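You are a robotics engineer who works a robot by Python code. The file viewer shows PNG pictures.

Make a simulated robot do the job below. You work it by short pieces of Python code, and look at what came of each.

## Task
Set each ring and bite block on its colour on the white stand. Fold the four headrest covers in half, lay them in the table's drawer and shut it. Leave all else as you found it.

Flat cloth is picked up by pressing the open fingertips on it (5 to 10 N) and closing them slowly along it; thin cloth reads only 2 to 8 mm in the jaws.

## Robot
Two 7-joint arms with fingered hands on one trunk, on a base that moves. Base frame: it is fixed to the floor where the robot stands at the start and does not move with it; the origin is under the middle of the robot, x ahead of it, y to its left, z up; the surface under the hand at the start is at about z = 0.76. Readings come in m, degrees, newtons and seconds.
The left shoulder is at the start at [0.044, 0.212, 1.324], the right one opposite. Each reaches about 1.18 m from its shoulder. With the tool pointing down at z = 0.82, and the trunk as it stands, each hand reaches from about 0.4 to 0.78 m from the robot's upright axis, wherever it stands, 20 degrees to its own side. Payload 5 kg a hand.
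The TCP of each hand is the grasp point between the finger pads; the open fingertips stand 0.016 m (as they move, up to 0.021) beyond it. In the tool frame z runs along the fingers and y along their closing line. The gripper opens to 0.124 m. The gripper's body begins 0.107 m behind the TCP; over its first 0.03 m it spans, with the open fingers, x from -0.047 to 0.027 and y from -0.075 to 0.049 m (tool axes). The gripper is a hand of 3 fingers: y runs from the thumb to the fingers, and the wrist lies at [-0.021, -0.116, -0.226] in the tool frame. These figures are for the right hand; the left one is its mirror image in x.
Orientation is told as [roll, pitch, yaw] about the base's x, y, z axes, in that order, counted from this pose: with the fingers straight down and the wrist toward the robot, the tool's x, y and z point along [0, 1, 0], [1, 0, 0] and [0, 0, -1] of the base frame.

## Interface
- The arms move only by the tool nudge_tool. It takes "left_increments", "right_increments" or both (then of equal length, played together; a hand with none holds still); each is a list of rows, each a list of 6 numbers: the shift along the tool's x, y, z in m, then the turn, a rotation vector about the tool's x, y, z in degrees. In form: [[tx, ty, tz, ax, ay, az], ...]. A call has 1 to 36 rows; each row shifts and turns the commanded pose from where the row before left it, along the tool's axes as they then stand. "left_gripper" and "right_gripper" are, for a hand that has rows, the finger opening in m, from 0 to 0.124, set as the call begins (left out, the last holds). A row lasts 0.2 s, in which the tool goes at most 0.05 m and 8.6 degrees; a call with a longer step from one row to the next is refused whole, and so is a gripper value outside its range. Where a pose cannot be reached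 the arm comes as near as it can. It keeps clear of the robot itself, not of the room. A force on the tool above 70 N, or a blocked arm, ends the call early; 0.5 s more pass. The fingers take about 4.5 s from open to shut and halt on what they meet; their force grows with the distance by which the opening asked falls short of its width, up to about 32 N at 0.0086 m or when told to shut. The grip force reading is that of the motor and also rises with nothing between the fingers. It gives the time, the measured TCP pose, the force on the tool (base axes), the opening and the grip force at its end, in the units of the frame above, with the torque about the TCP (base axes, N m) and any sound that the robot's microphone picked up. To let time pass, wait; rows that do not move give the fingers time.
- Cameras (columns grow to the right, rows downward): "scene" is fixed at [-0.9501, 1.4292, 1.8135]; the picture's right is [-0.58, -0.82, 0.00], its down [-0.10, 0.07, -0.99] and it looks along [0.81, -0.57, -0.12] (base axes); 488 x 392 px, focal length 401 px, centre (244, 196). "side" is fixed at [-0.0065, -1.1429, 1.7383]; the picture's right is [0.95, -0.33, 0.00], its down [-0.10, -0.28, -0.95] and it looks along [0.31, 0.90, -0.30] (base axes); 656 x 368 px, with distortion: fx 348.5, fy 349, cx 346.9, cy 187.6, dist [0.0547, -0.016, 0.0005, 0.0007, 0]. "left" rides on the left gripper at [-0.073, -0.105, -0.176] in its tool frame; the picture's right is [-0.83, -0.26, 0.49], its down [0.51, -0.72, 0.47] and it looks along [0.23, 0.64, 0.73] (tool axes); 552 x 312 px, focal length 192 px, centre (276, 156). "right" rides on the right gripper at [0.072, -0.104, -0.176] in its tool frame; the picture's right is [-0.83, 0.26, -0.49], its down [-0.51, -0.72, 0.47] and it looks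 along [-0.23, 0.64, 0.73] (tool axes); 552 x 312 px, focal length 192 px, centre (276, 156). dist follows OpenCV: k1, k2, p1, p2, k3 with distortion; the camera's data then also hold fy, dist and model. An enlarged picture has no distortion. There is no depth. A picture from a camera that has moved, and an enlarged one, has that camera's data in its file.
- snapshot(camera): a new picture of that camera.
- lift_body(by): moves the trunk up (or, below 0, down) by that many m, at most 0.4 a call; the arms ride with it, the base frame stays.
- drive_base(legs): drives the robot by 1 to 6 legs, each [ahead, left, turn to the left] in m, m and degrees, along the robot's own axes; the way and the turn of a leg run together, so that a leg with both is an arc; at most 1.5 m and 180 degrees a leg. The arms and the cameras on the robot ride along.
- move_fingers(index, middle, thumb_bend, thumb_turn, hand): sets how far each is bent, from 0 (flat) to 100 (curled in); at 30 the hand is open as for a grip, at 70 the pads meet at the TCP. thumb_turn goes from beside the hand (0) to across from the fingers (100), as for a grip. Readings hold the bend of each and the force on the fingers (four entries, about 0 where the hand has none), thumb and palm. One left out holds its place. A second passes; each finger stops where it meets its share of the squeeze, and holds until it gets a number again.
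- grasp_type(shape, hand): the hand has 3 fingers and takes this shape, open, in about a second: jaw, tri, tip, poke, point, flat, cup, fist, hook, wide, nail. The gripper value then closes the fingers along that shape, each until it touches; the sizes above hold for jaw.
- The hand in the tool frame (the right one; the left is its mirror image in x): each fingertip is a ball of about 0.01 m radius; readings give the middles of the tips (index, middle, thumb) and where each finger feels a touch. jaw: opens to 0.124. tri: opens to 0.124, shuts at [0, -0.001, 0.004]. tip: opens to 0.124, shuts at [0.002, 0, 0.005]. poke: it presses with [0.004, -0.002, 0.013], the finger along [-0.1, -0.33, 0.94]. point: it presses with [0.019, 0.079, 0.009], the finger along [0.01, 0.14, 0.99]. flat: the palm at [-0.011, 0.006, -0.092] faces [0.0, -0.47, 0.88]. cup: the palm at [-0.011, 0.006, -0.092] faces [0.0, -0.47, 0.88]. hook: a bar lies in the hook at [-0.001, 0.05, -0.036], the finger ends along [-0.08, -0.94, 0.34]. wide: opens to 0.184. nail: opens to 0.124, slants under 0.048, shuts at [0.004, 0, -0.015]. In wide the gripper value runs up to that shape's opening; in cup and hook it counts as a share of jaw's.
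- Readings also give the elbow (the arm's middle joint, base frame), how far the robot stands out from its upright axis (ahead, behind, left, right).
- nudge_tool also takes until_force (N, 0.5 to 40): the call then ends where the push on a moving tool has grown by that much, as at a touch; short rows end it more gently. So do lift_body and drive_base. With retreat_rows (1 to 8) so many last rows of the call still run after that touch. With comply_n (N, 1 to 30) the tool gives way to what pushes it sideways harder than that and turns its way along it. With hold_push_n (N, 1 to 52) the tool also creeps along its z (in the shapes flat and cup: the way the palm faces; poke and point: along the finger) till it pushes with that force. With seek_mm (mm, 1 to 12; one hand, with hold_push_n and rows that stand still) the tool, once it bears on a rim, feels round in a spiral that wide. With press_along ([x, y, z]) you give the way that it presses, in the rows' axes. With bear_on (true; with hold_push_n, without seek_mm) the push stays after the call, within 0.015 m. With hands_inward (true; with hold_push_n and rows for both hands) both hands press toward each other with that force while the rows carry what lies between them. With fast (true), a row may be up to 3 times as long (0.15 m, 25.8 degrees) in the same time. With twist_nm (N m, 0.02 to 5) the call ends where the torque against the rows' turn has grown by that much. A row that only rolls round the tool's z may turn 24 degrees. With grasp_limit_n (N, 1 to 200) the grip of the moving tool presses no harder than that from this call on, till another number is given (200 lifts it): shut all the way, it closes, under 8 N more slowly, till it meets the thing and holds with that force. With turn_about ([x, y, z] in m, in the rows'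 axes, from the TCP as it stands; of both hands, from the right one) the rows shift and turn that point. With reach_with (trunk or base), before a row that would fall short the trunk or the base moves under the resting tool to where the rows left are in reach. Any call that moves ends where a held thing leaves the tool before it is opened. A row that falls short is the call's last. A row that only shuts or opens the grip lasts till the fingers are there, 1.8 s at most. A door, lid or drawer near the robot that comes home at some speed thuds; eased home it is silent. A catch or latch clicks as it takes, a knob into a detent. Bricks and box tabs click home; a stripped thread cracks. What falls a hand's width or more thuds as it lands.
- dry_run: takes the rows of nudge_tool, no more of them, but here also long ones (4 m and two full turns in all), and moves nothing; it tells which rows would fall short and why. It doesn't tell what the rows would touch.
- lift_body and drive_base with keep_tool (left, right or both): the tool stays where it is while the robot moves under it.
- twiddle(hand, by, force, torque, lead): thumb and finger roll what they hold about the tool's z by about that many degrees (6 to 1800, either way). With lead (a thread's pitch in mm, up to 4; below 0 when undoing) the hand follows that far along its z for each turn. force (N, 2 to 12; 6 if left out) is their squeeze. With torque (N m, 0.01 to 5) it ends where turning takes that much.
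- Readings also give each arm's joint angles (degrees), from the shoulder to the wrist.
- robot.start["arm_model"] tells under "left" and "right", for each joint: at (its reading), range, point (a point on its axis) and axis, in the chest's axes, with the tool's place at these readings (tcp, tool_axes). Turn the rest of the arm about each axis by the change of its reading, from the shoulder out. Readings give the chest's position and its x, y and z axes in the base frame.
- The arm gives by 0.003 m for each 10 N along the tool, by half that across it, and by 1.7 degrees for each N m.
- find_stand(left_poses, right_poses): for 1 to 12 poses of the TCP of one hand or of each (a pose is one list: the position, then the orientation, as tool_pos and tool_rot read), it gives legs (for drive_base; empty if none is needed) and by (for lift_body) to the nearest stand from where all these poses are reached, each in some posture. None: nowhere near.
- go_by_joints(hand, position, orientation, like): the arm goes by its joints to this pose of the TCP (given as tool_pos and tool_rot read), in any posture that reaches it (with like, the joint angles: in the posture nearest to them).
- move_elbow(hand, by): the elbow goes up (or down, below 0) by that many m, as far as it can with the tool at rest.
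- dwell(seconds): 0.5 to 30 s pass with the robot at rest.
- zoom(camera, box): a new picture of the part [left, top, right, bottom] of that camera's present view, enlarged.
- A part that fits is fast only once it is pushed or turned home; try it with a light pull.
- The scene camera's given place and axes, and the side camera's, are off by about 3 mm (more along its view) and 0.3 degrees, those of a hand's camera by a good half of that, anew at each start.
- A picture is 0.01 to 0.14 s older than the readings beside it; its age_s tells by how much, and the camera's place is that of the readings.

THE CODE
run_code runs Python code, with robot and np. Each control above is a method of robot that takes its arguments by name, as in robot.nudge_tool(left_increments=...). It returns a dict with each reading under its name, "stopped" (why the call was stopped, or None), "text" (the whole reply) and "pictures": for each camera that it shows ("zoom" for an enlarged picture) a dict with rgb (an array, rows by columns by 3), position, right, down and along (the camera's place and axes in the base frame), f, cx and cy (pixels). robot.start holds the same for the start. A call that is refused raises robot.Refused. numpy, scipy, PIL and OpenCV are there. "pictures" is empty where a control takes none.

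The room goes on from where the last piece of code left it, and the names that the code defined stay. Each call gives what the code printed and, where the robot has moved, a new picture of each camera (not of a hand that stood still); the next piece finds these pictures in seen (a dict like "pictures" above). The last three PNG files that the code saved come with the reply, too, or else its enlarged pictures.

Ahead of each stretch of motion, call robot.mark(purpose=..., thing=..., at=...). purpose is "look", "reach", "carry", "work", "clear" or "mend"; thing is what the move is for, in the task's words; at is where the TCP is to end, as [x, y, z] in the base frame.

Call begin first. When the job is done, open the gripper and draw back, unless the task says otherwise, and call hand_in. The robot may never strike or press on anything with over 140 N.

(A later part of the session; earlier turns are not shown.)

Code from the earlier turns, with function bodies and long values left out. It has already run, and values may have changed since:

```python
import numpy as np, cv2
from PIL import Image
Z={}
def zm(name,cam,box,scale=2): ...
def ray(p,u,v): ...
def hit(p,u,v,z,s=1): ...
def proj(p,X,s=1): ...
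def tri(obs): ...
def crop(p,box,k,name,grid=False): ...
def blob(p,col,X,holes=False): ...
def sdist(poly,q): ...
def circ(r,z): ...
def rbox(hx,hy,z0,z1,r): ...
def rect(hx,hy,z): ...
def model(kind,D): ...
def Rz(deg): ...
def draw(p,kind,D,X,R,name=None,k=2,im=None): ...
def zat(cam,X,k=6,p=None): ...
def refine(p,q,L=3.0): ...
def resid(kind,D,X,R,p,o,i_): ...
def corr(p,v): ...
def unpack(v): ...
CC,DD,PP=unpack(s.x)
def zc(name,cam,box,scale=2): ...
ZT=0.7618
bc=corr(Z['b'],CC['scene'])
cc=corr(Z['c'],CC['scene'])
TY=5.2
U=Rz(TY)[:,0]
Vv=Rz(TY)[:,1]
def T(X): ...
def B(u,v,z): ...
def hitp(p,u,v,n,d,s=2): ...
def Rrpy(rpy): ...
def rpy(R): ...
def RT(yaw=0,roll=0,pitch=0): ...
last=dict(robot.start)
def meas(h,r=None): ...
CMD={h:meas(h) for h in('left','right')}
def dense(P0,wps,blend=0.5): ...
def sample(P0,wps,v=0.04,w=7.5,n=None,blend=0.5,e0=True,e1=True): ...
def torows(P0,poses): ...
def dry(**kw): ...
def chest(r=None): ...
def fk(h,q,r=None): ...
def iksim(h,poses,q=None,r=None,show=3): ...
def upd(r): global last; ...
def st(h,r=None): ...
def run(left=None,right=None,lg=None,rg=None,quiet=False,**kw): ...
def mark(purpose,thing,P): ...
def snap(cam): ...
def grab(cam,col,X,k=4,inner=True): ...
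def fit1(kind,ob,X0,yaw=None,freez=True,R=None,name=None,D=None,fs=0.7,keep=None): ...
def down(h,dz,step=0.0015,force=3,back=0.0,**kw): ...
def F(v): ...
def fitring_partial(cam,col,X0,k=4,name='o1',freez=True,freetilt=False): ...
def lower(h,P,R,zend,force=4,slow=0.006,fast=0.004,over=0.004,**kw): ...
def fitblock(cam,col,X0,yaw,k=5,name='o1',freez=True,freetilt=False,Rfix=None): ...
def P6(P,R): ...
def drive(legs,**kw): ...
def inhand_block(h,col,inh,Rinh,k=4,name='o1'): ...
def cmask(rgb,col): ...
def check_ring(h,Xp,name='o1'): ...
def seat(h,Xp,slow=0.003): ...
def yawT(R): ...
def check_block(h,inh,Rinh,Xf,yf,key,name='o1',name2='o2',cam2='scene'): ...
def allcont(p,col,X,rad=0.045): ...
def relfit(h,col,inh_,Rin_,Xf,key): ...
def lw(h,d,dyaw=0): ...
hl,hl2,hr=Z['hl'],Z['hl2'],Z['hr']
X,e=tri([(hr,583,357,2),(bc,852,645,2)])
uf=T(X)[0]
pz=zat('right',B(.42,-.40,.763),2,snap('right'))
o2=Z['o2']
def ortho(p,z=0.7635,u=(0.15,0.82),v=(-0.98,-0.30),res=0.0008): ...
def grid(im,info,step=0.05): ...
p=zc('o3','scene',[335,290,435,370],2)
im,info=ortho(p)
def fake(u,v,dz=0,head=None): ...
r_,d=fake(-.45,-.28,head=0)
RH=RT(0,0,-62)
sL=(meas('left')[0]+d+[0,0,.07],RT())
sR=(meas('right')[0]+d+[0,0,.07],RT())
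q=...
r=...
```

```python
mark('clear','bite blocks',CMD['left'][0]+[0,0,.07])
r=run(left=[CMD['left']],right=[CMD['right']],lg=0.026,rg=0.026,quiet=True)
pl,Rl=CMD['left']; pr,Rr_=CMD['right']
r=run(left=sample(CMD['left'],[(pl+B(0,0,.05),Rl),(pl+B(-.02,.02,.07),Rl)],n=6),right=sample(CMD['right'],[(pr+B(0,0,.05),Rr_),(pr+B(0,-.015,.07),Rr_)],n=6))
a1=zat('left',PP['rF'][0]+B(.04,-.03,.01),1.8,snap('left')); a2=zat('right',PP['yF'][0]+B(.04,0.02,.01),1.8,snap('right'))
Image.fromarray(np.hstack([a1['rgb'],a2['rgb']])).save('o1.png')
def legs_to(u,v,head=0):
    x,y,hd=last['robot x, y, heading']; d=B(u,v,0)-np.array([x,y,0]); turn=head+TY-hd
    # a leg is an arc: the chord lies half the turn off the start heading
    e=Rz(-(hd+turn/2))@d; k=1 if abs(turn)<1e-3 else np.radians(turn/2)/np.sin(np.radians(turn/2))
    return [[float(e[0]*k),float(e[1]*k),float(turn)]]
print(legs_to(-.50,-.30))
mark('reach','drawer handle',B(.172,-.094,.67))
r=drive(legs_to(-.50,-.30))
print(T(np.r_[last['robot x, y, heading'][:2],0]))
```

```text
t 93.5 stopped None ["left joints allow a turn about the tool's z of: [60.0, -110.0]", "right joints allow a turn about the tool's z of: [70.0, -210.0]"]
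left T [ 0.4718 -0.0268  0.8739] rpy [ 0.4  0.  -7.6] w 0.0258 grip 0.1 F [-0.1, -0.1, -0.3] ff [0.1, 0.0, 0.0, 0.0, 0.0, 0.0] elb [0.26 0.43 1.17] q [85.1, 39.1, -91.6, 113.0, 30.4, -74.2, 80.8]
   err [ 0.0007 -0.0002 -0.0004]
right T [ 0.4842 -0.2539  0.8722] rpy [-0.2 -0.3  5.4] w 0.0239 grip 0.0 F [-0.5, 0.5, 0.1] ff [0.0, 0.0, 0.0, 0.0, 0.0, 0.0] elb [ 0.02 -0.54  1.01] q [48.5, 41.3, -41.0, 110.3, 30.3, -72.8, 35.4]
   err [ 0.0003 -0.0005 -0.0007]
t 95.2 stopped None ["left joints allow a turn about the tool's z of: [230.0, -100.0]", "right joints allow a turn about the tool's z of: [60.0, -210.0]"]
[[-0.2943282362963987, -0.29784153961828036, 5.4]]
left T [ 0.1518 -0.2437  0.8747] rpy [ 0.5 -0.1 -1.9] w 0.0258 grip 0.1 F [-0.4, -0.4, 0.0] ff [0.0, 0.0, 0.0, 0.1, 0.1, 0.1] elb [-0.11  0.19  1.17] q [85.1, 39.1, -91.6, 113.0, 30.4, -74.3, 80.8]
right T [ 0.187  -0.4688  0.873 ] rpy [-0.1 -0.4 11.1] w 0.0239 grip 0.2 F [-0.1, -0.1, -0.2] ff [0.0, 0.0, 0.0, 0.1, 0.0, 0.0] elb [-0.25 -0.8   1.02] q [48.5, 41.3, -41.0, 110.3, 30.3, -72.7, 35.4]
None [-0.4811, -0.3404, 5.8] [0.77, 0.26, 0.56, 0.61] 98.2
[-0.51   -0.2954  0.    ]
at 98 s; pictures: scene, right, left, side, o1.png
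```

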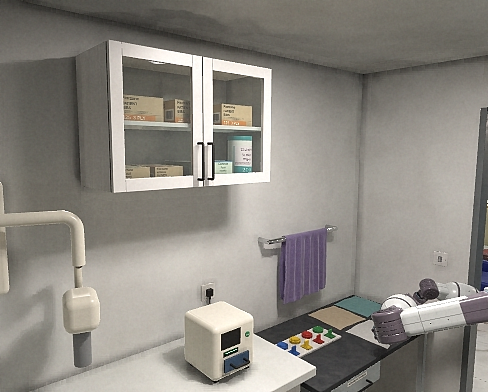

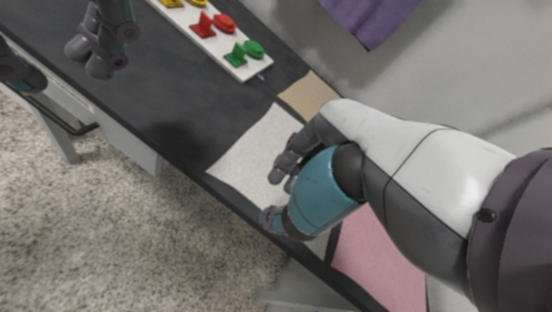

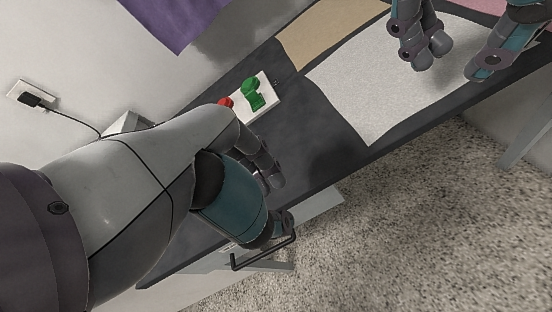

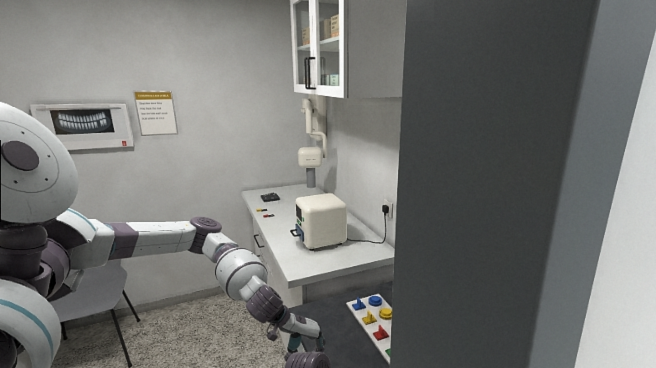

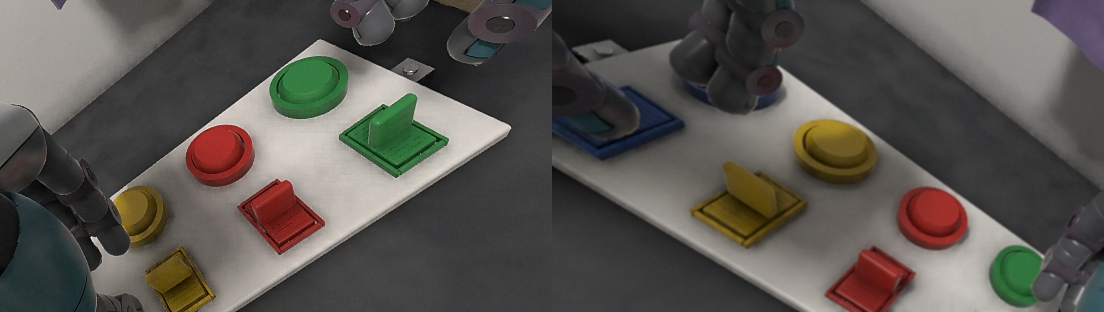

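```python
p=zc('o1','scene',[400,225,488,296],2)
sc=corr(snap('scene'),CC['scene'])
print('switch',T(hitp(sc,440,258,Vv,-0.955,1)),T(hitp(sc,433,250,Vv,-0.955,1)),T(hitp(sc,447,266,Vv,-0.955,1)),'frame',T(hitp(sc,470,260,Vv,-0.955,1)),'corner',T(hitp(sc,358,260,U,0.797,1)))
RH=RT(0,0,-60)
pre=(B(.125,-.097,.676),RH)
psl=sample(CMD['left'],[(B(.085,-.16,.80),RT(0,0,-30)),(B(.09,-.10,.69),RH),pre],v=0.036,w=7)
print(dry(left=psl+[(B(.175,-.097,.668),RH),(B(-.11,-.097,.668),RH)])['text'])
mark('reach','drawer handle',B(.172,-.094,.67))
r=run(left=psl,lg=0.034)
pl=snap('left'); pz=zat('left',B(.172,-.094,.67),2,pl); Z['hl3']=pz
im=cv2.resize(pz['rgb'],None,fx=2,fy=2,interpolation=cv2.INTER_CUBIC)
for q in proj(pz,np.array([B(.172,v,.67) for v in np.arange(-.172,-.01,.0157)]),2): cv2.circle(im,tuple(int(x) for x in q),2,(255,0,255),-1)
Image.fromarray(im).save('o2.png')
```

```text
switch [ 0.2139 -0.955   1.1524] [ 0.2589 -0.955   1.1934] [ 0.1699 -0.955   1.1123] frame [ 0.0451 -0.955   1.1769] corner [ 0.797  -0.9712  1.0086]
every row is in reach
left fingertips at the last pose, as now bent (base frame): [[-0.083, -0.112, 0.685], [-0.086, -0.089, 0.685], [-0.108, -0.107, 0.645]]
left T [ 0.1265 -0.0963  0.6751] rpy [ -0.2 -60.   -0.1] w 0.0331 grip 0.1 F [0.3, 1.5, -1.6] ff [0.0, 0.0, 0.1, 0.1, 0.1, 0.0] elb [-0.24  0.21  1.01] q [54.9, 40.8, -103.6, 86.2, -68.6, -81.5, 136.0]
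   err [ 0.0015  0.0007 -0.0009]
t 100.9 stopped None ["left joints allow a turn about the tool's z of: [320.0, -210.0]"]
at 101 s; pictures: scene, left, side, o1.png, o2.png
```

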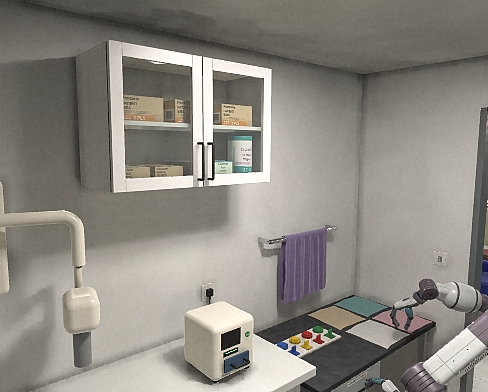

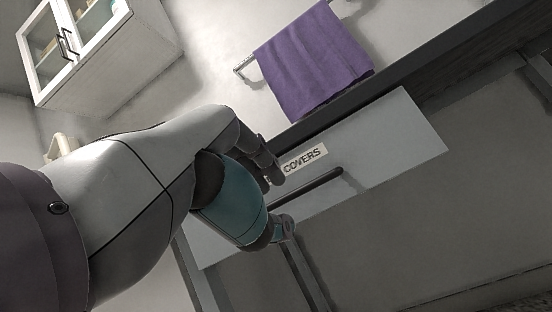

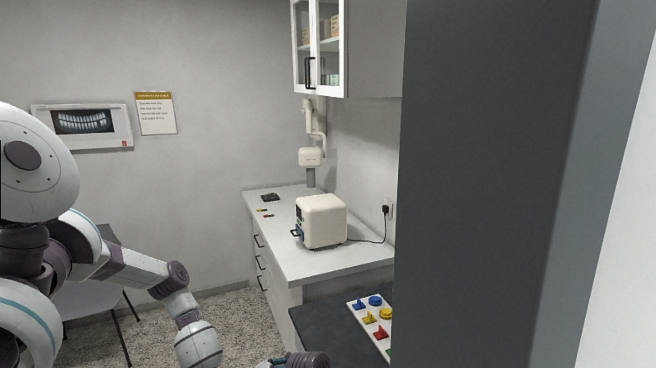

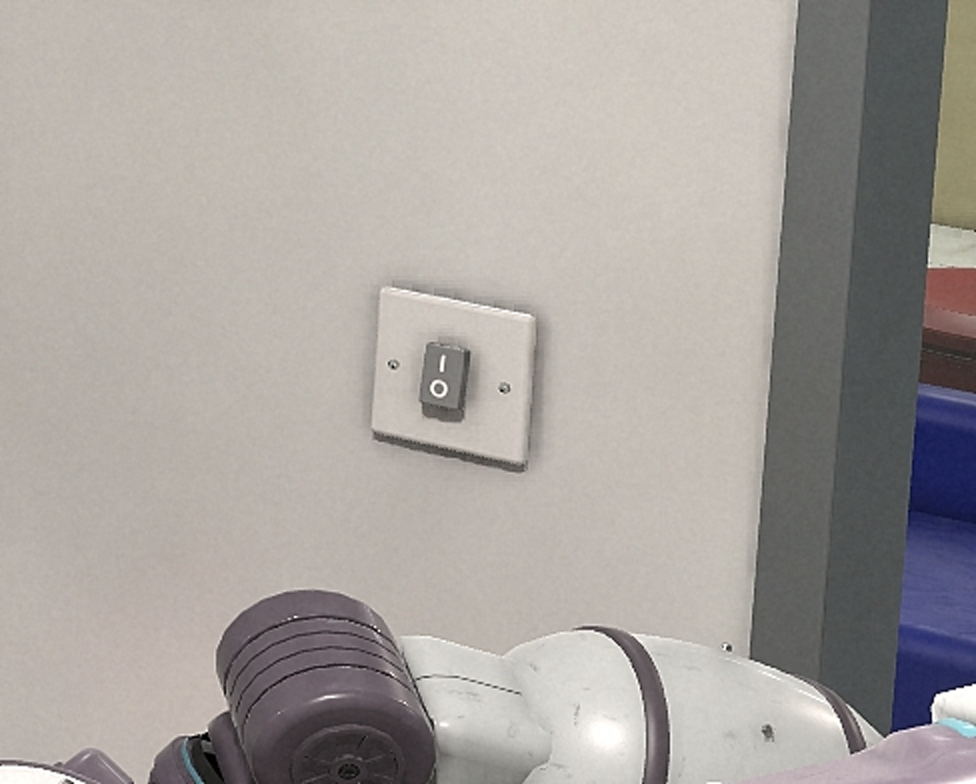

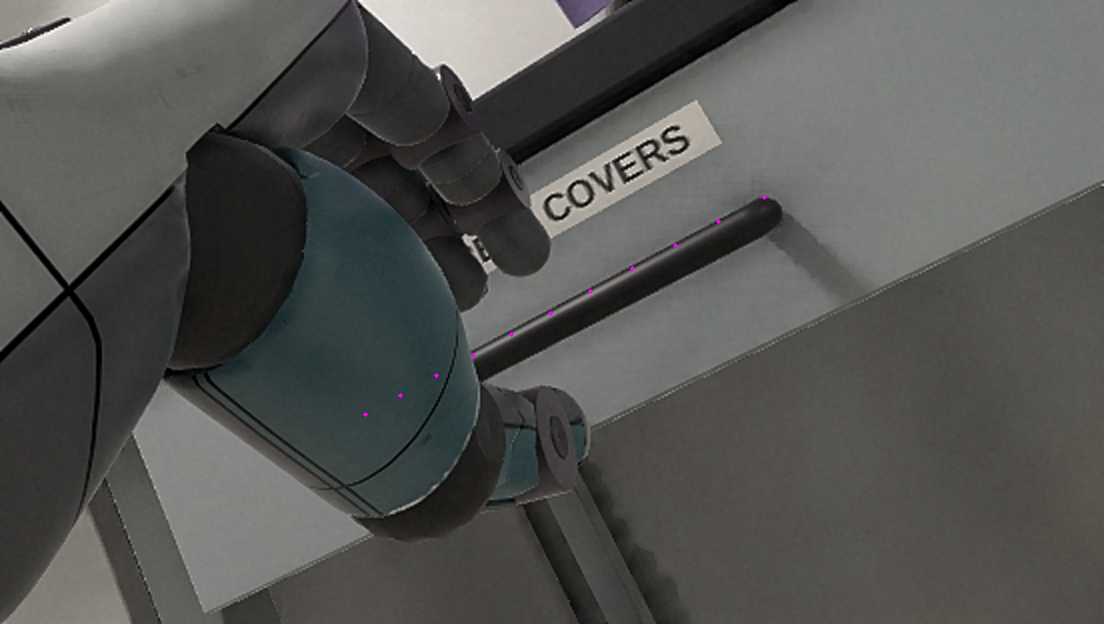

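```python
X,e=tri([(hl2,388,190,2),(Z['hl3'],766,214,2)]); print(T(X),e)
X2,e=tri([(hl,772,443,2),(hl2,595,428,2)]); print(T(X2),e)
pc,Rc=CMD['left']; p,R=meas('left')
bar=B(.1735,-.094,.6655)
G=bar-RH@np.array([.003,-.004,0.000])+(pc-p); print(T(G))
mark('reach','drawer handle',G)
r=run(left=sample(CMD['left'],[(G-RH[:,2]*.02,RH),(G,RH)],v=0.014),lg=0.028)
r=run(left=[CMD['left']]*6,lg=0.0,grasp_limit_n=200)
print(last['left_fingertips'])
pz=zat('left',bar,3,snap('left')); Image.fromarray(cv2.resize(pz['rgb'],None,fx=2,fy=2,interpolation=cv2.INTER_CUBIC)).save('o1.png')
zc('o2','scene',[330,345,400,392],2)
```

```text
[ 0.1739 -0.1715  0.6668] [0.0023, 0.0023]
[ 0.1721 -0.0155  0.6692] [0.0038, 0.0038]
[ 0.174  -0.0977  0.6699]
left T [ 0.1753 -0.0961  0.6689] rpy [ -0.2 -59.9   0. ] w 0.0281 grip 0.0 F [0.2, 1.5, -1.6] ff [0.0, 0.0, 0.0, 0.0, 0.1, 0.1] elb [-0.22  0.19  1.01] q [57.0, 37.9, -102.9, 80.1, -67.0, -77.9, 138.6]
   err [ 0.0013  0.0017 -0.001 ]
t 102.6 stopped None ["left joints allow a turn about the tool's z of: [130.0, -210.0]"]
left T [ 0.1784 -0.0954  0.665 ] rpy [ -0.3 -59.7   0.2] w 0.003 grip 32.1 F [7.3, 2.5, -6.4] ff [16.1, 6.1, 0.0, 0.0, 25.2, 0.0] elb [-0.22  0.18  1.01] q [56.9, 37.6, -102.9, 79.3, -66.9, -77.8, 139.0]
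   err [ 0.0044  0.0024 -0.0049]
t 105.1 stopped None ["left joints allow a turn about the tool's z of: [130.0, -210.0]"]
[[-0.0094, 0.0055, 0.0029], [0.0148, 0.0048, 0.003], [-0.0008, -0.0097, 0.0011]]
at 105 s; pictures: scene, left, side, o1.png, o2.png
```

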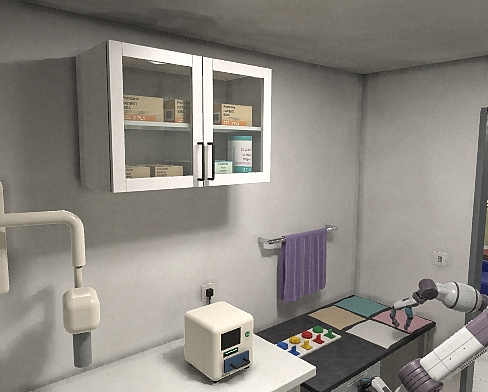

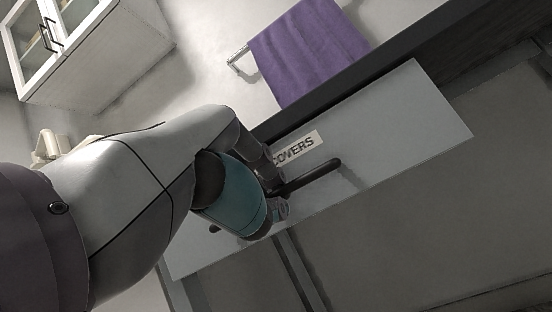

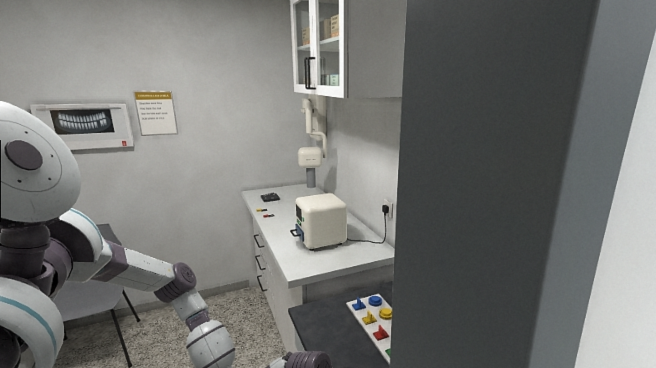

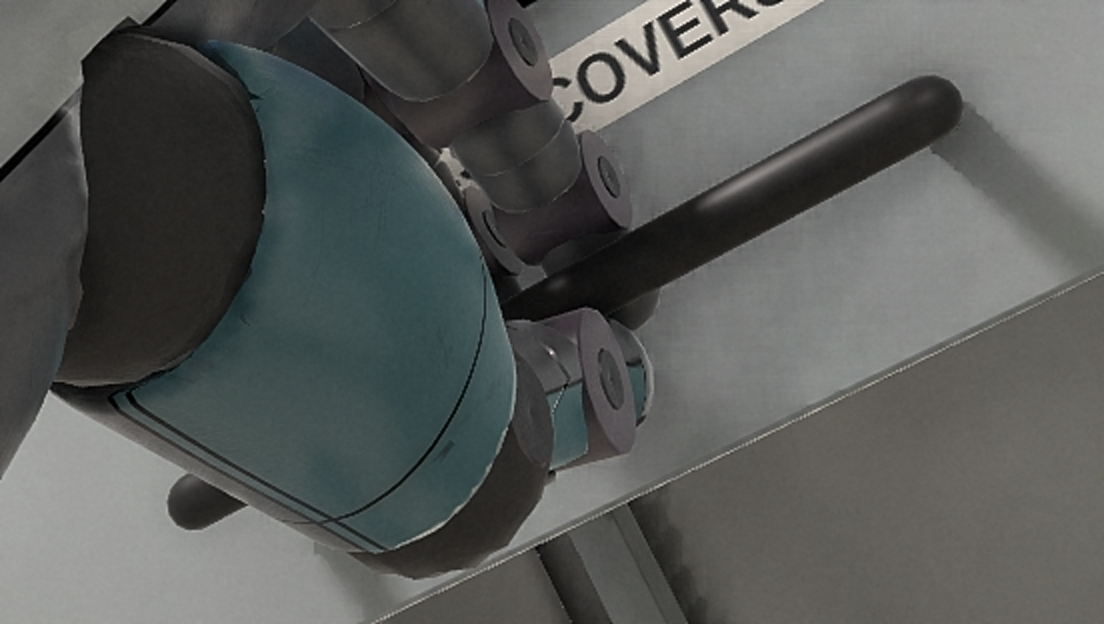

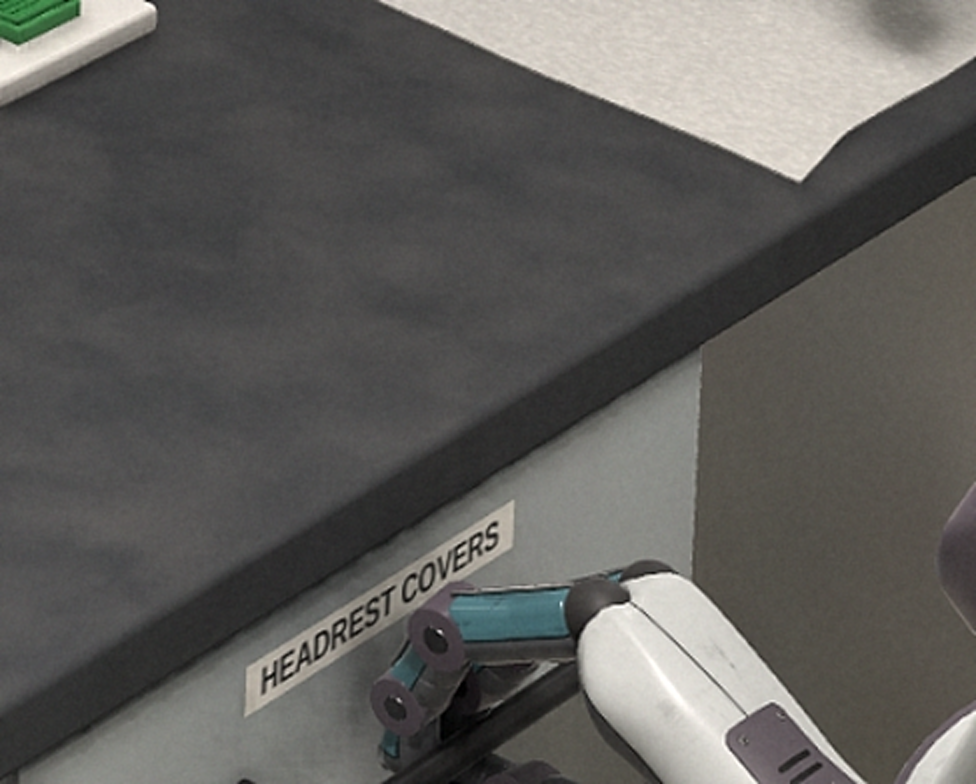

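```python
p,R=CMD['left']
mark('work','drawer',p+B(-.28,0,0))
steps=np.cumsum([.003,.006,.012,.018,.022,.024,.024,.022,.018,.012,.009])
r=run(left=[(p+B(-s_,0,0),R) for s_ in steps],comply_n=10)
```

```text
left T [ 0.0122 -0.0953  0.6655] rpy [ -0.2 -59.9   0.1] w 0.0027 grip 32.1 F [15.3, 3.3, -4.8] ff [18.3, 7.4, 0.1, 0.0, 25.0, 0.0] elb [-0.3   0.23  1.  ] q [46.0, 44.3, -102.8, 93.4, -75.3, -88.3, 132.6]
   err [0.0038 0.0001 0.0005]
t 107.8 stopped None ["left joints allow a turn about the tool's z of: [280.0, -140.0]"]
at 108 s; pictures: scene, left, side
```

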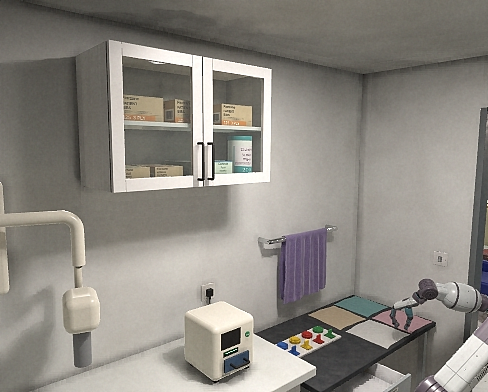

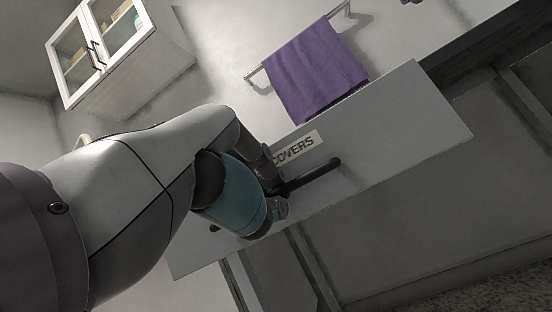

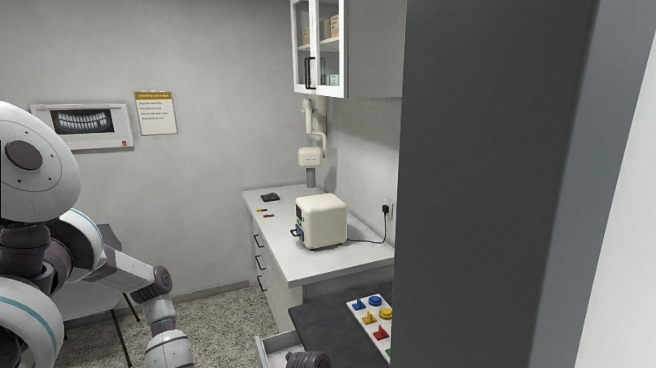

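```python
zc('o1','scene',[335,345,425,392],2); zc('o2','side',[235,305,345,368],2)
p,R=CMD['left']
ps=[(p+B(-s_,0,0),R) for s_ in np.arange(.01,.191,.01)]
print(dry(left=ps)['text'])
pz=zat('right',B(.12,-.2,.68),2,snap('right')); Image.fromarray(cv2.resize(pz['rgb'],None,fx=2,fy=2,interpolation=cv2.INTER_CUBIC)).save('o3.png')
```

```text
every row is in reach
left fingertips at the last pose, as now bent (base frame): [[-0.17, -0.123, 0.672], [-0.172, -0.098, 0.672], [-0.18, -0.115, 0.66]]
at 108 s; pictures: scene, side, o1.png, o2.png, o3.png
```

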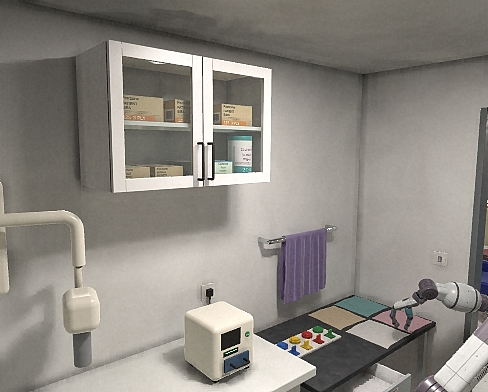

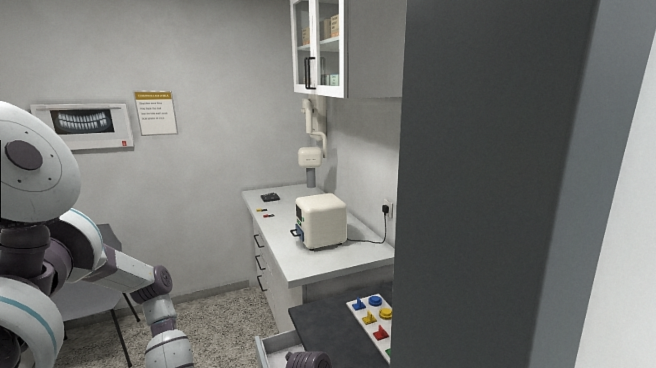

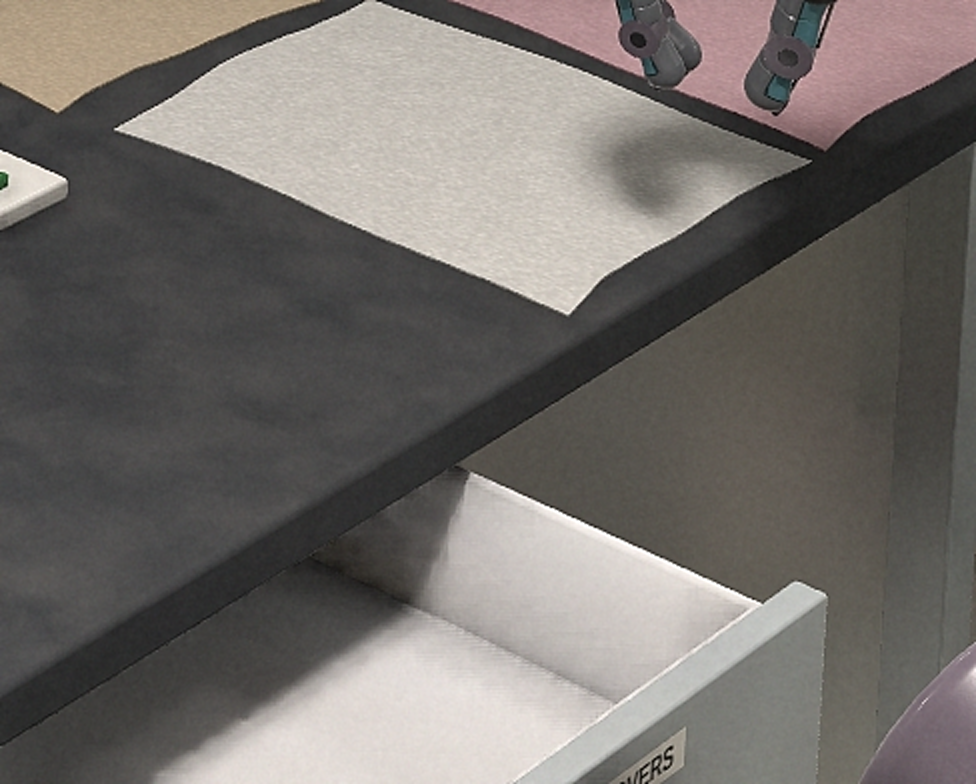

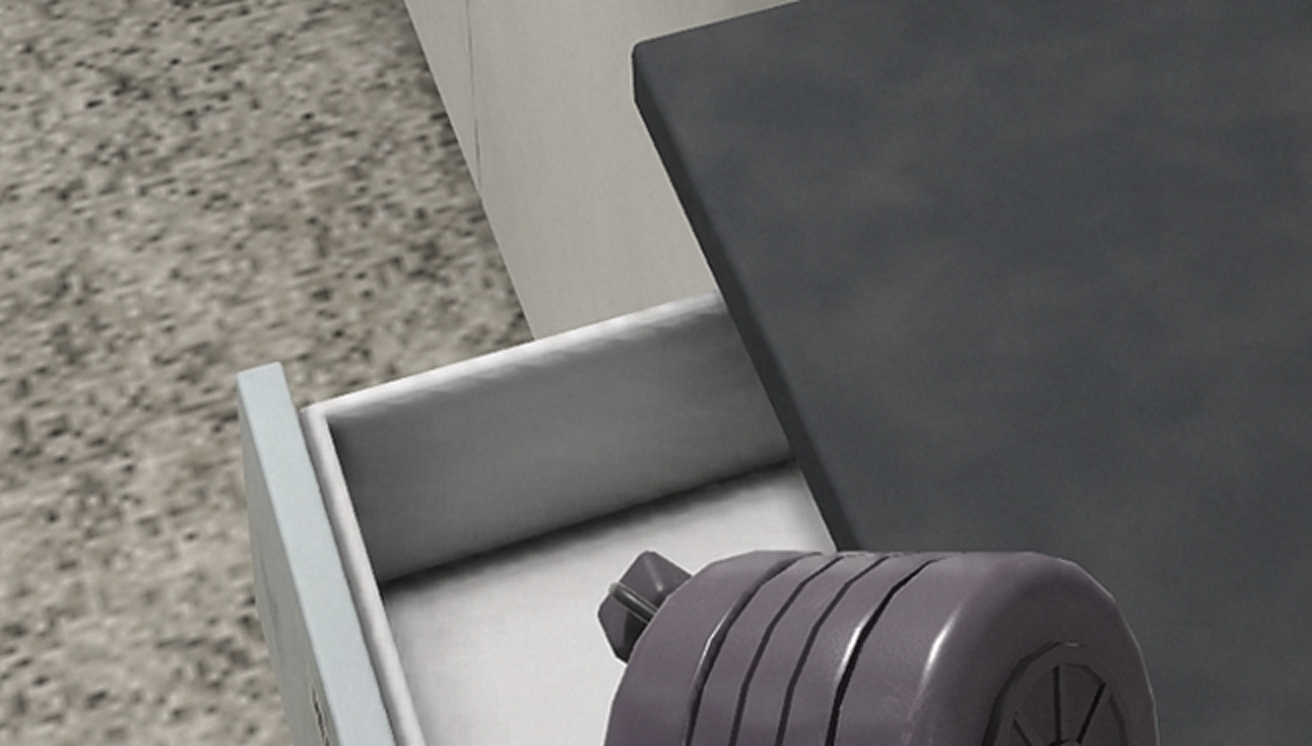

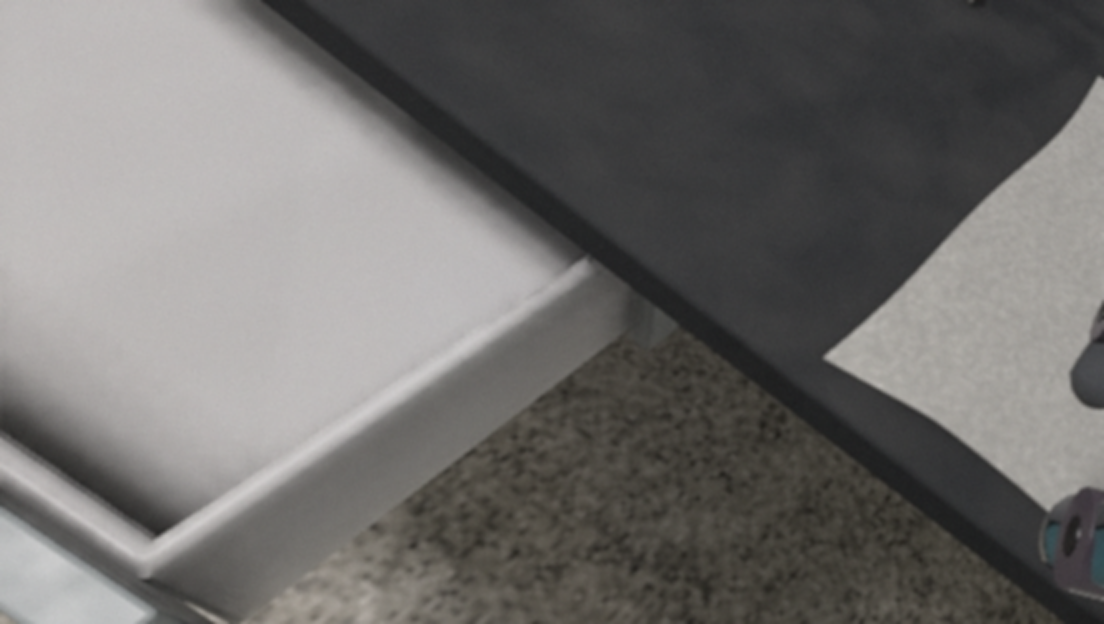

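```python
p,R=CMD['left']
mark('work','drawer',p+B(-.155,0,0))
r=run(left=[(p+B(-s_,0,0),R) for s_ in np.arange(.005,.156,.005)],comply_n=10,until_force=10)
```

```text
left T [-0.0997 -0.0954  0.663 ] rpy [ -0.3 -60.    0.5] w 0.0015 grip 32.2 F [9.8, -0.3, -5.9] ff [19.0, 7.0, 0.1, 0.1, 26.7, 0.1] elb [-0.36  0.24  0.99] q [37.3, 46.4, -103.1, 97.9, -82.4, -95.0, 130.0]
   err [ 0.0431 -0.0001 -0.0025]
t 113.4 stopped stopped in row 26 (left hand): the force on the tool changed by as much as was asked; the commanded pose now lies on the row's line, as far along as the tool got ["left joints allow a turn about the tool's z of: [260.0, -120.0]", "stopped in row 26 (left hand): the force on the tool changed by as much as was asked; the commanded pose now lies on the row's line, as far along as the tool got"]
at 113 s; pictures: scene, left, side
```

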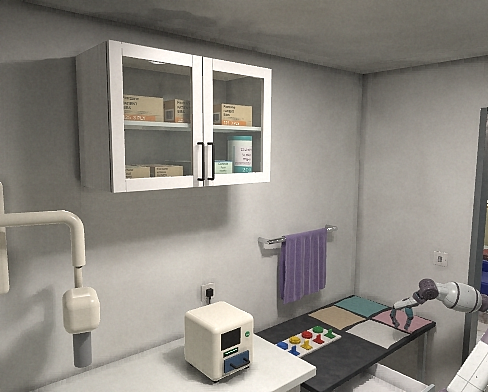

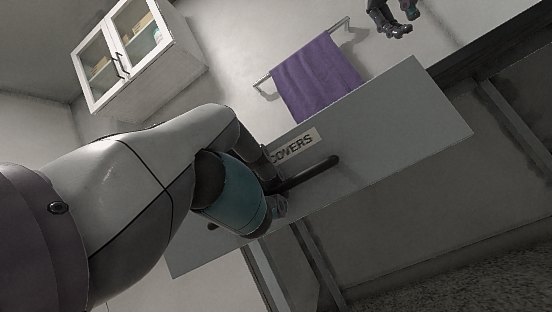

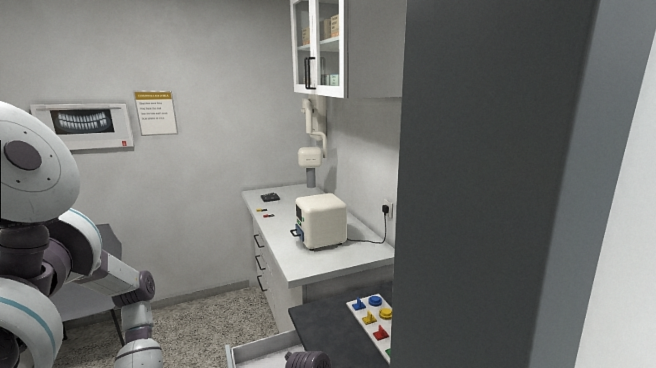

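```python
s1=zc('o1','scene',[345,345,435,392],2); s2=zc('o2','side',[210,305,320,368],2)
pz=robot.zoom(camera='right',box=[0,40,276,312])['pictures']['zoom']; Z['dr']=pz; Image.fromarray(cv2.resize(pz['rgb'],None,fx=2,fy=2,interpolation=cv2.INTER_CUBIC)).save('o3.png')
p,R=CMD['left']
RP=RT(0,0,-1)
hl_=(B(.349,-.407,.80),RP); hr_=(B(.349,-.608,.80),RP)
psl=sample(CMD['left'],[(p+B(-.05,0,.02),R),(B(-.13,-.14,.86),RT(0,0,-35)),(hl_[0]+B(-.04,0,.06),RP),hl_],v=0.042)
psr=[CMD['right']]*6+sample(CMD['right'],[(hr_[0]+B(-.02,0,.05),RP),hr_],v=0.03)
n=max(len(psl),len(psr)); print(len(psl),len(psr),dry(left=psl+[psl[-1]]*(n-len(psl)),right=psr+[psr[-1]]*(n-len(psr)))['text'])
```

```text
21 17 every row is in reach
left fingertips at the last pose, as now bent (base frame): [[0.386, -0.382, 0.801], [0.381, -0.36, 0.802], [0.373, -0.376, 0.803]]
right fingertips at the last pose, as now bent (base frame): [[0.426, -0.562, 0.795], [0.427, -0.586, 0.795], [0.38, -0.574, 0.795]]
at 113 s; pictures: scene, side, o1.png, o2.png, o3.png
```

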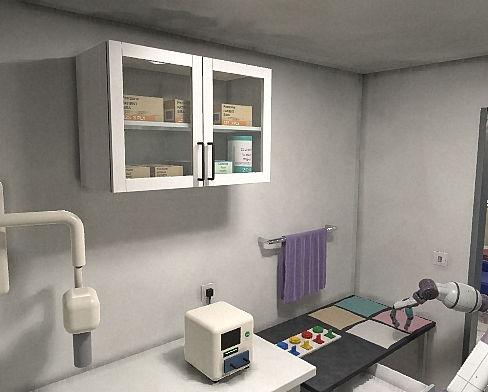

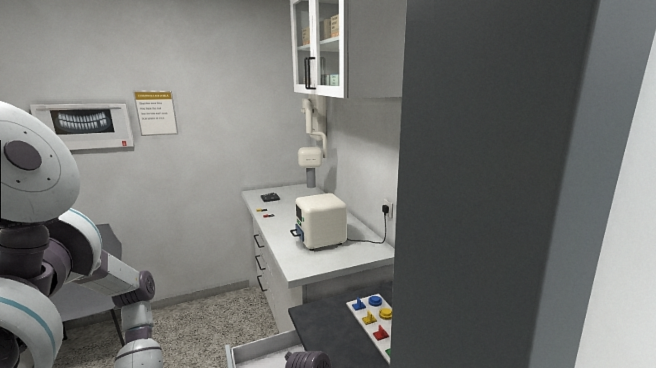

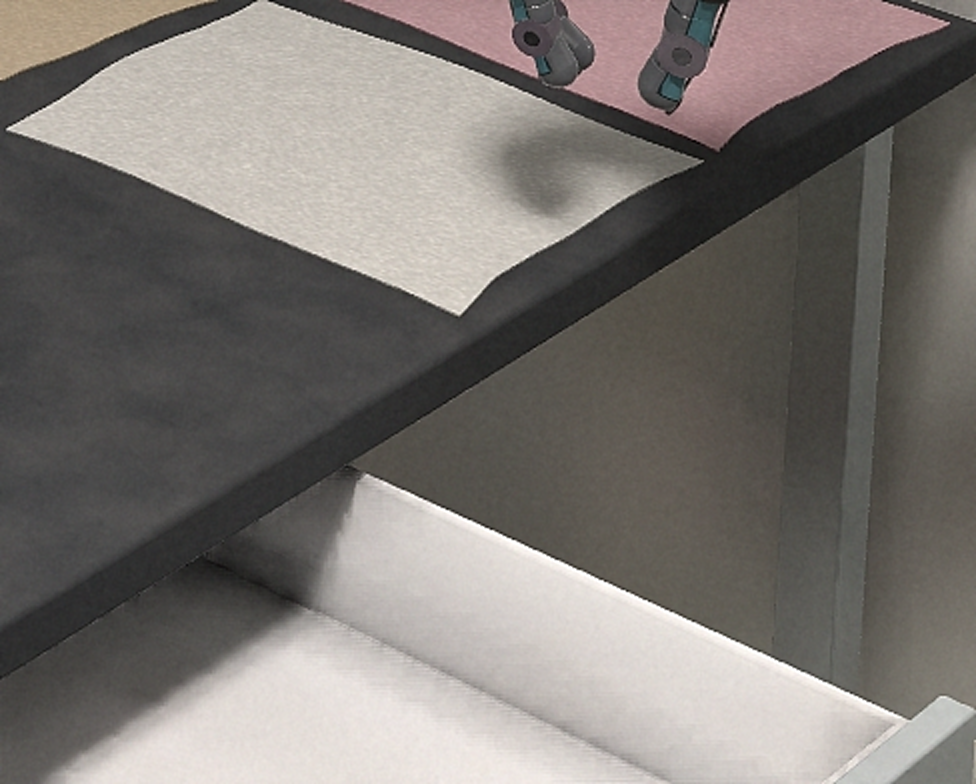

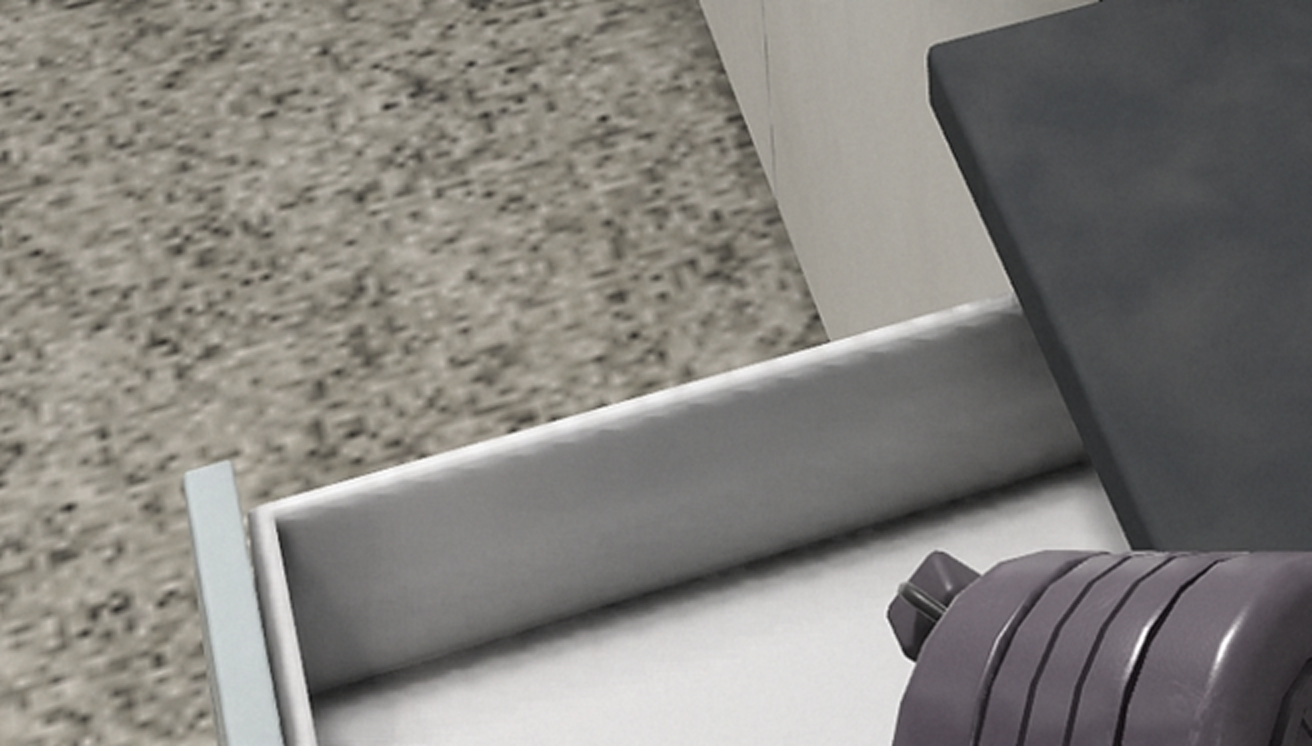

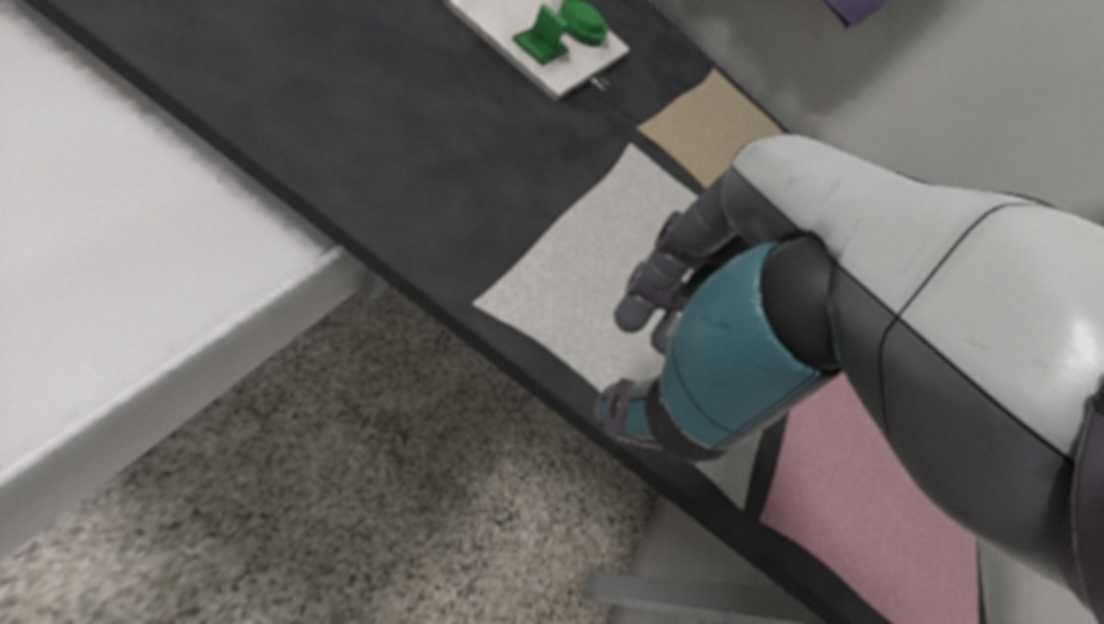

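```python
c1=T(hitp(s2,186,473,U,-0.074)); print('front top left',c1, T(hit(s2,231,462,c1[2],2)))
c2=T(hitp(s1,945,698,U,-0.056)); print('front top right',c2)
for zt in(0.715,0.72): 
    a_=T(hit(s2,275,518,zt,2)); b_=T(hit(s1,897,723,zt,2)); print(zt,'inner corners',a_,b_,'floor',T(hitp(s2,700,585,Vv,a_[1])),T(hitp(s1,500,697,Vv,b_[1])))
mark('clear','drawer handle',p+B(-.05,0,.02))
r=run(left=[CMD['left']],lg=0.03,quiet=True)
mark('reach','grey headrest cover',B(.349,-.407,.779))
r=run(left=psl,right=psr,lg=0.042,rg=0.042)
ims=[]
for h in('left','right'):
    im,info=ortho(snap(h),z=0.7635-(0.0025 if h=='left' else 0.0012),u=(0.18,0.52),v=(-0.68,-0.33),res=0.0006); ims.append(grid(im,info))
Image.fromarray(np.hstack(ims)).save('o1.png')
print(last['left_fingertips'],last['right_fingertips'])
```

```text
front top left [-0.074   0.2339  0.6304] [-0.0583  0.233   0.6304]
front top right [-0.056  -0.3136  0.7172]
0.715 inner corners [-0.0519  0.0948  0.715 ] [-0.0495 -0.283   0.715 ] floor [0.0849 0.0948 0.6369] [ 0.1305 -0.283   0.6411]
0.72 inner corners [-0.0522  0.0888  0.72  ] [-0.053  -0.2748  0.72  ] floor [0.084  0.0888 0.6423] [ 0.1262 -0.2748  0.6464]
t 115.9 stopped None ["left joints allow a turn about the tool's z of: [260.0, -120.0]"]
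left T [ 0.3444 -0.4082  0.805 ] rpy [ 0.2 -1.2 -0.1] w 0.0433 grip 0.1 F [0.0, 0.0, 0.1] ff [0.0, 0.0, 0.1, 0.1, 0.1, 0.1] elb [-0.05 -0.05  1.08] q [76.1, 8.0, -75.1, 66.2, 23.6, -65.5, 63.4]
   err [-0.0046 -0.0012  0.005 ]
right T [ 0.3505 -0.6067  0.8002] rpy [ 0.  -0.8  0.2] w 0.0384 grip 0.1 F [-0.3, 0.3, -0.2] ff [0.0, 0.0, 0.1, 0.0, 0.0, 0.1] elb [-0.19 -0.77  1.03] q [56.3, 36.0, -39.0, 76.7, 33.1, -57.6, 25.8]
   err [0.0015 0.0013 0.0002]
t 120.7 stopped None ["left joints allow a turn about the tool's z of: [100.0, -70.0]", "right joints allow a turn about the tool's z of: [50.0, -90.0]"]
[[-0.0088, 0.0308, 0.0044], [0.0152, 0.0308, 0.0051], [-0.0005, -0.0318, 0.0038]] [[0.0073, 0.0319, 0.0054], [-0.0155, 0.0313, 0.0052], [0.0001, -0.0319, 0.0038]]
at 121 s; pictures: scene, right, left, side, o1.png
```

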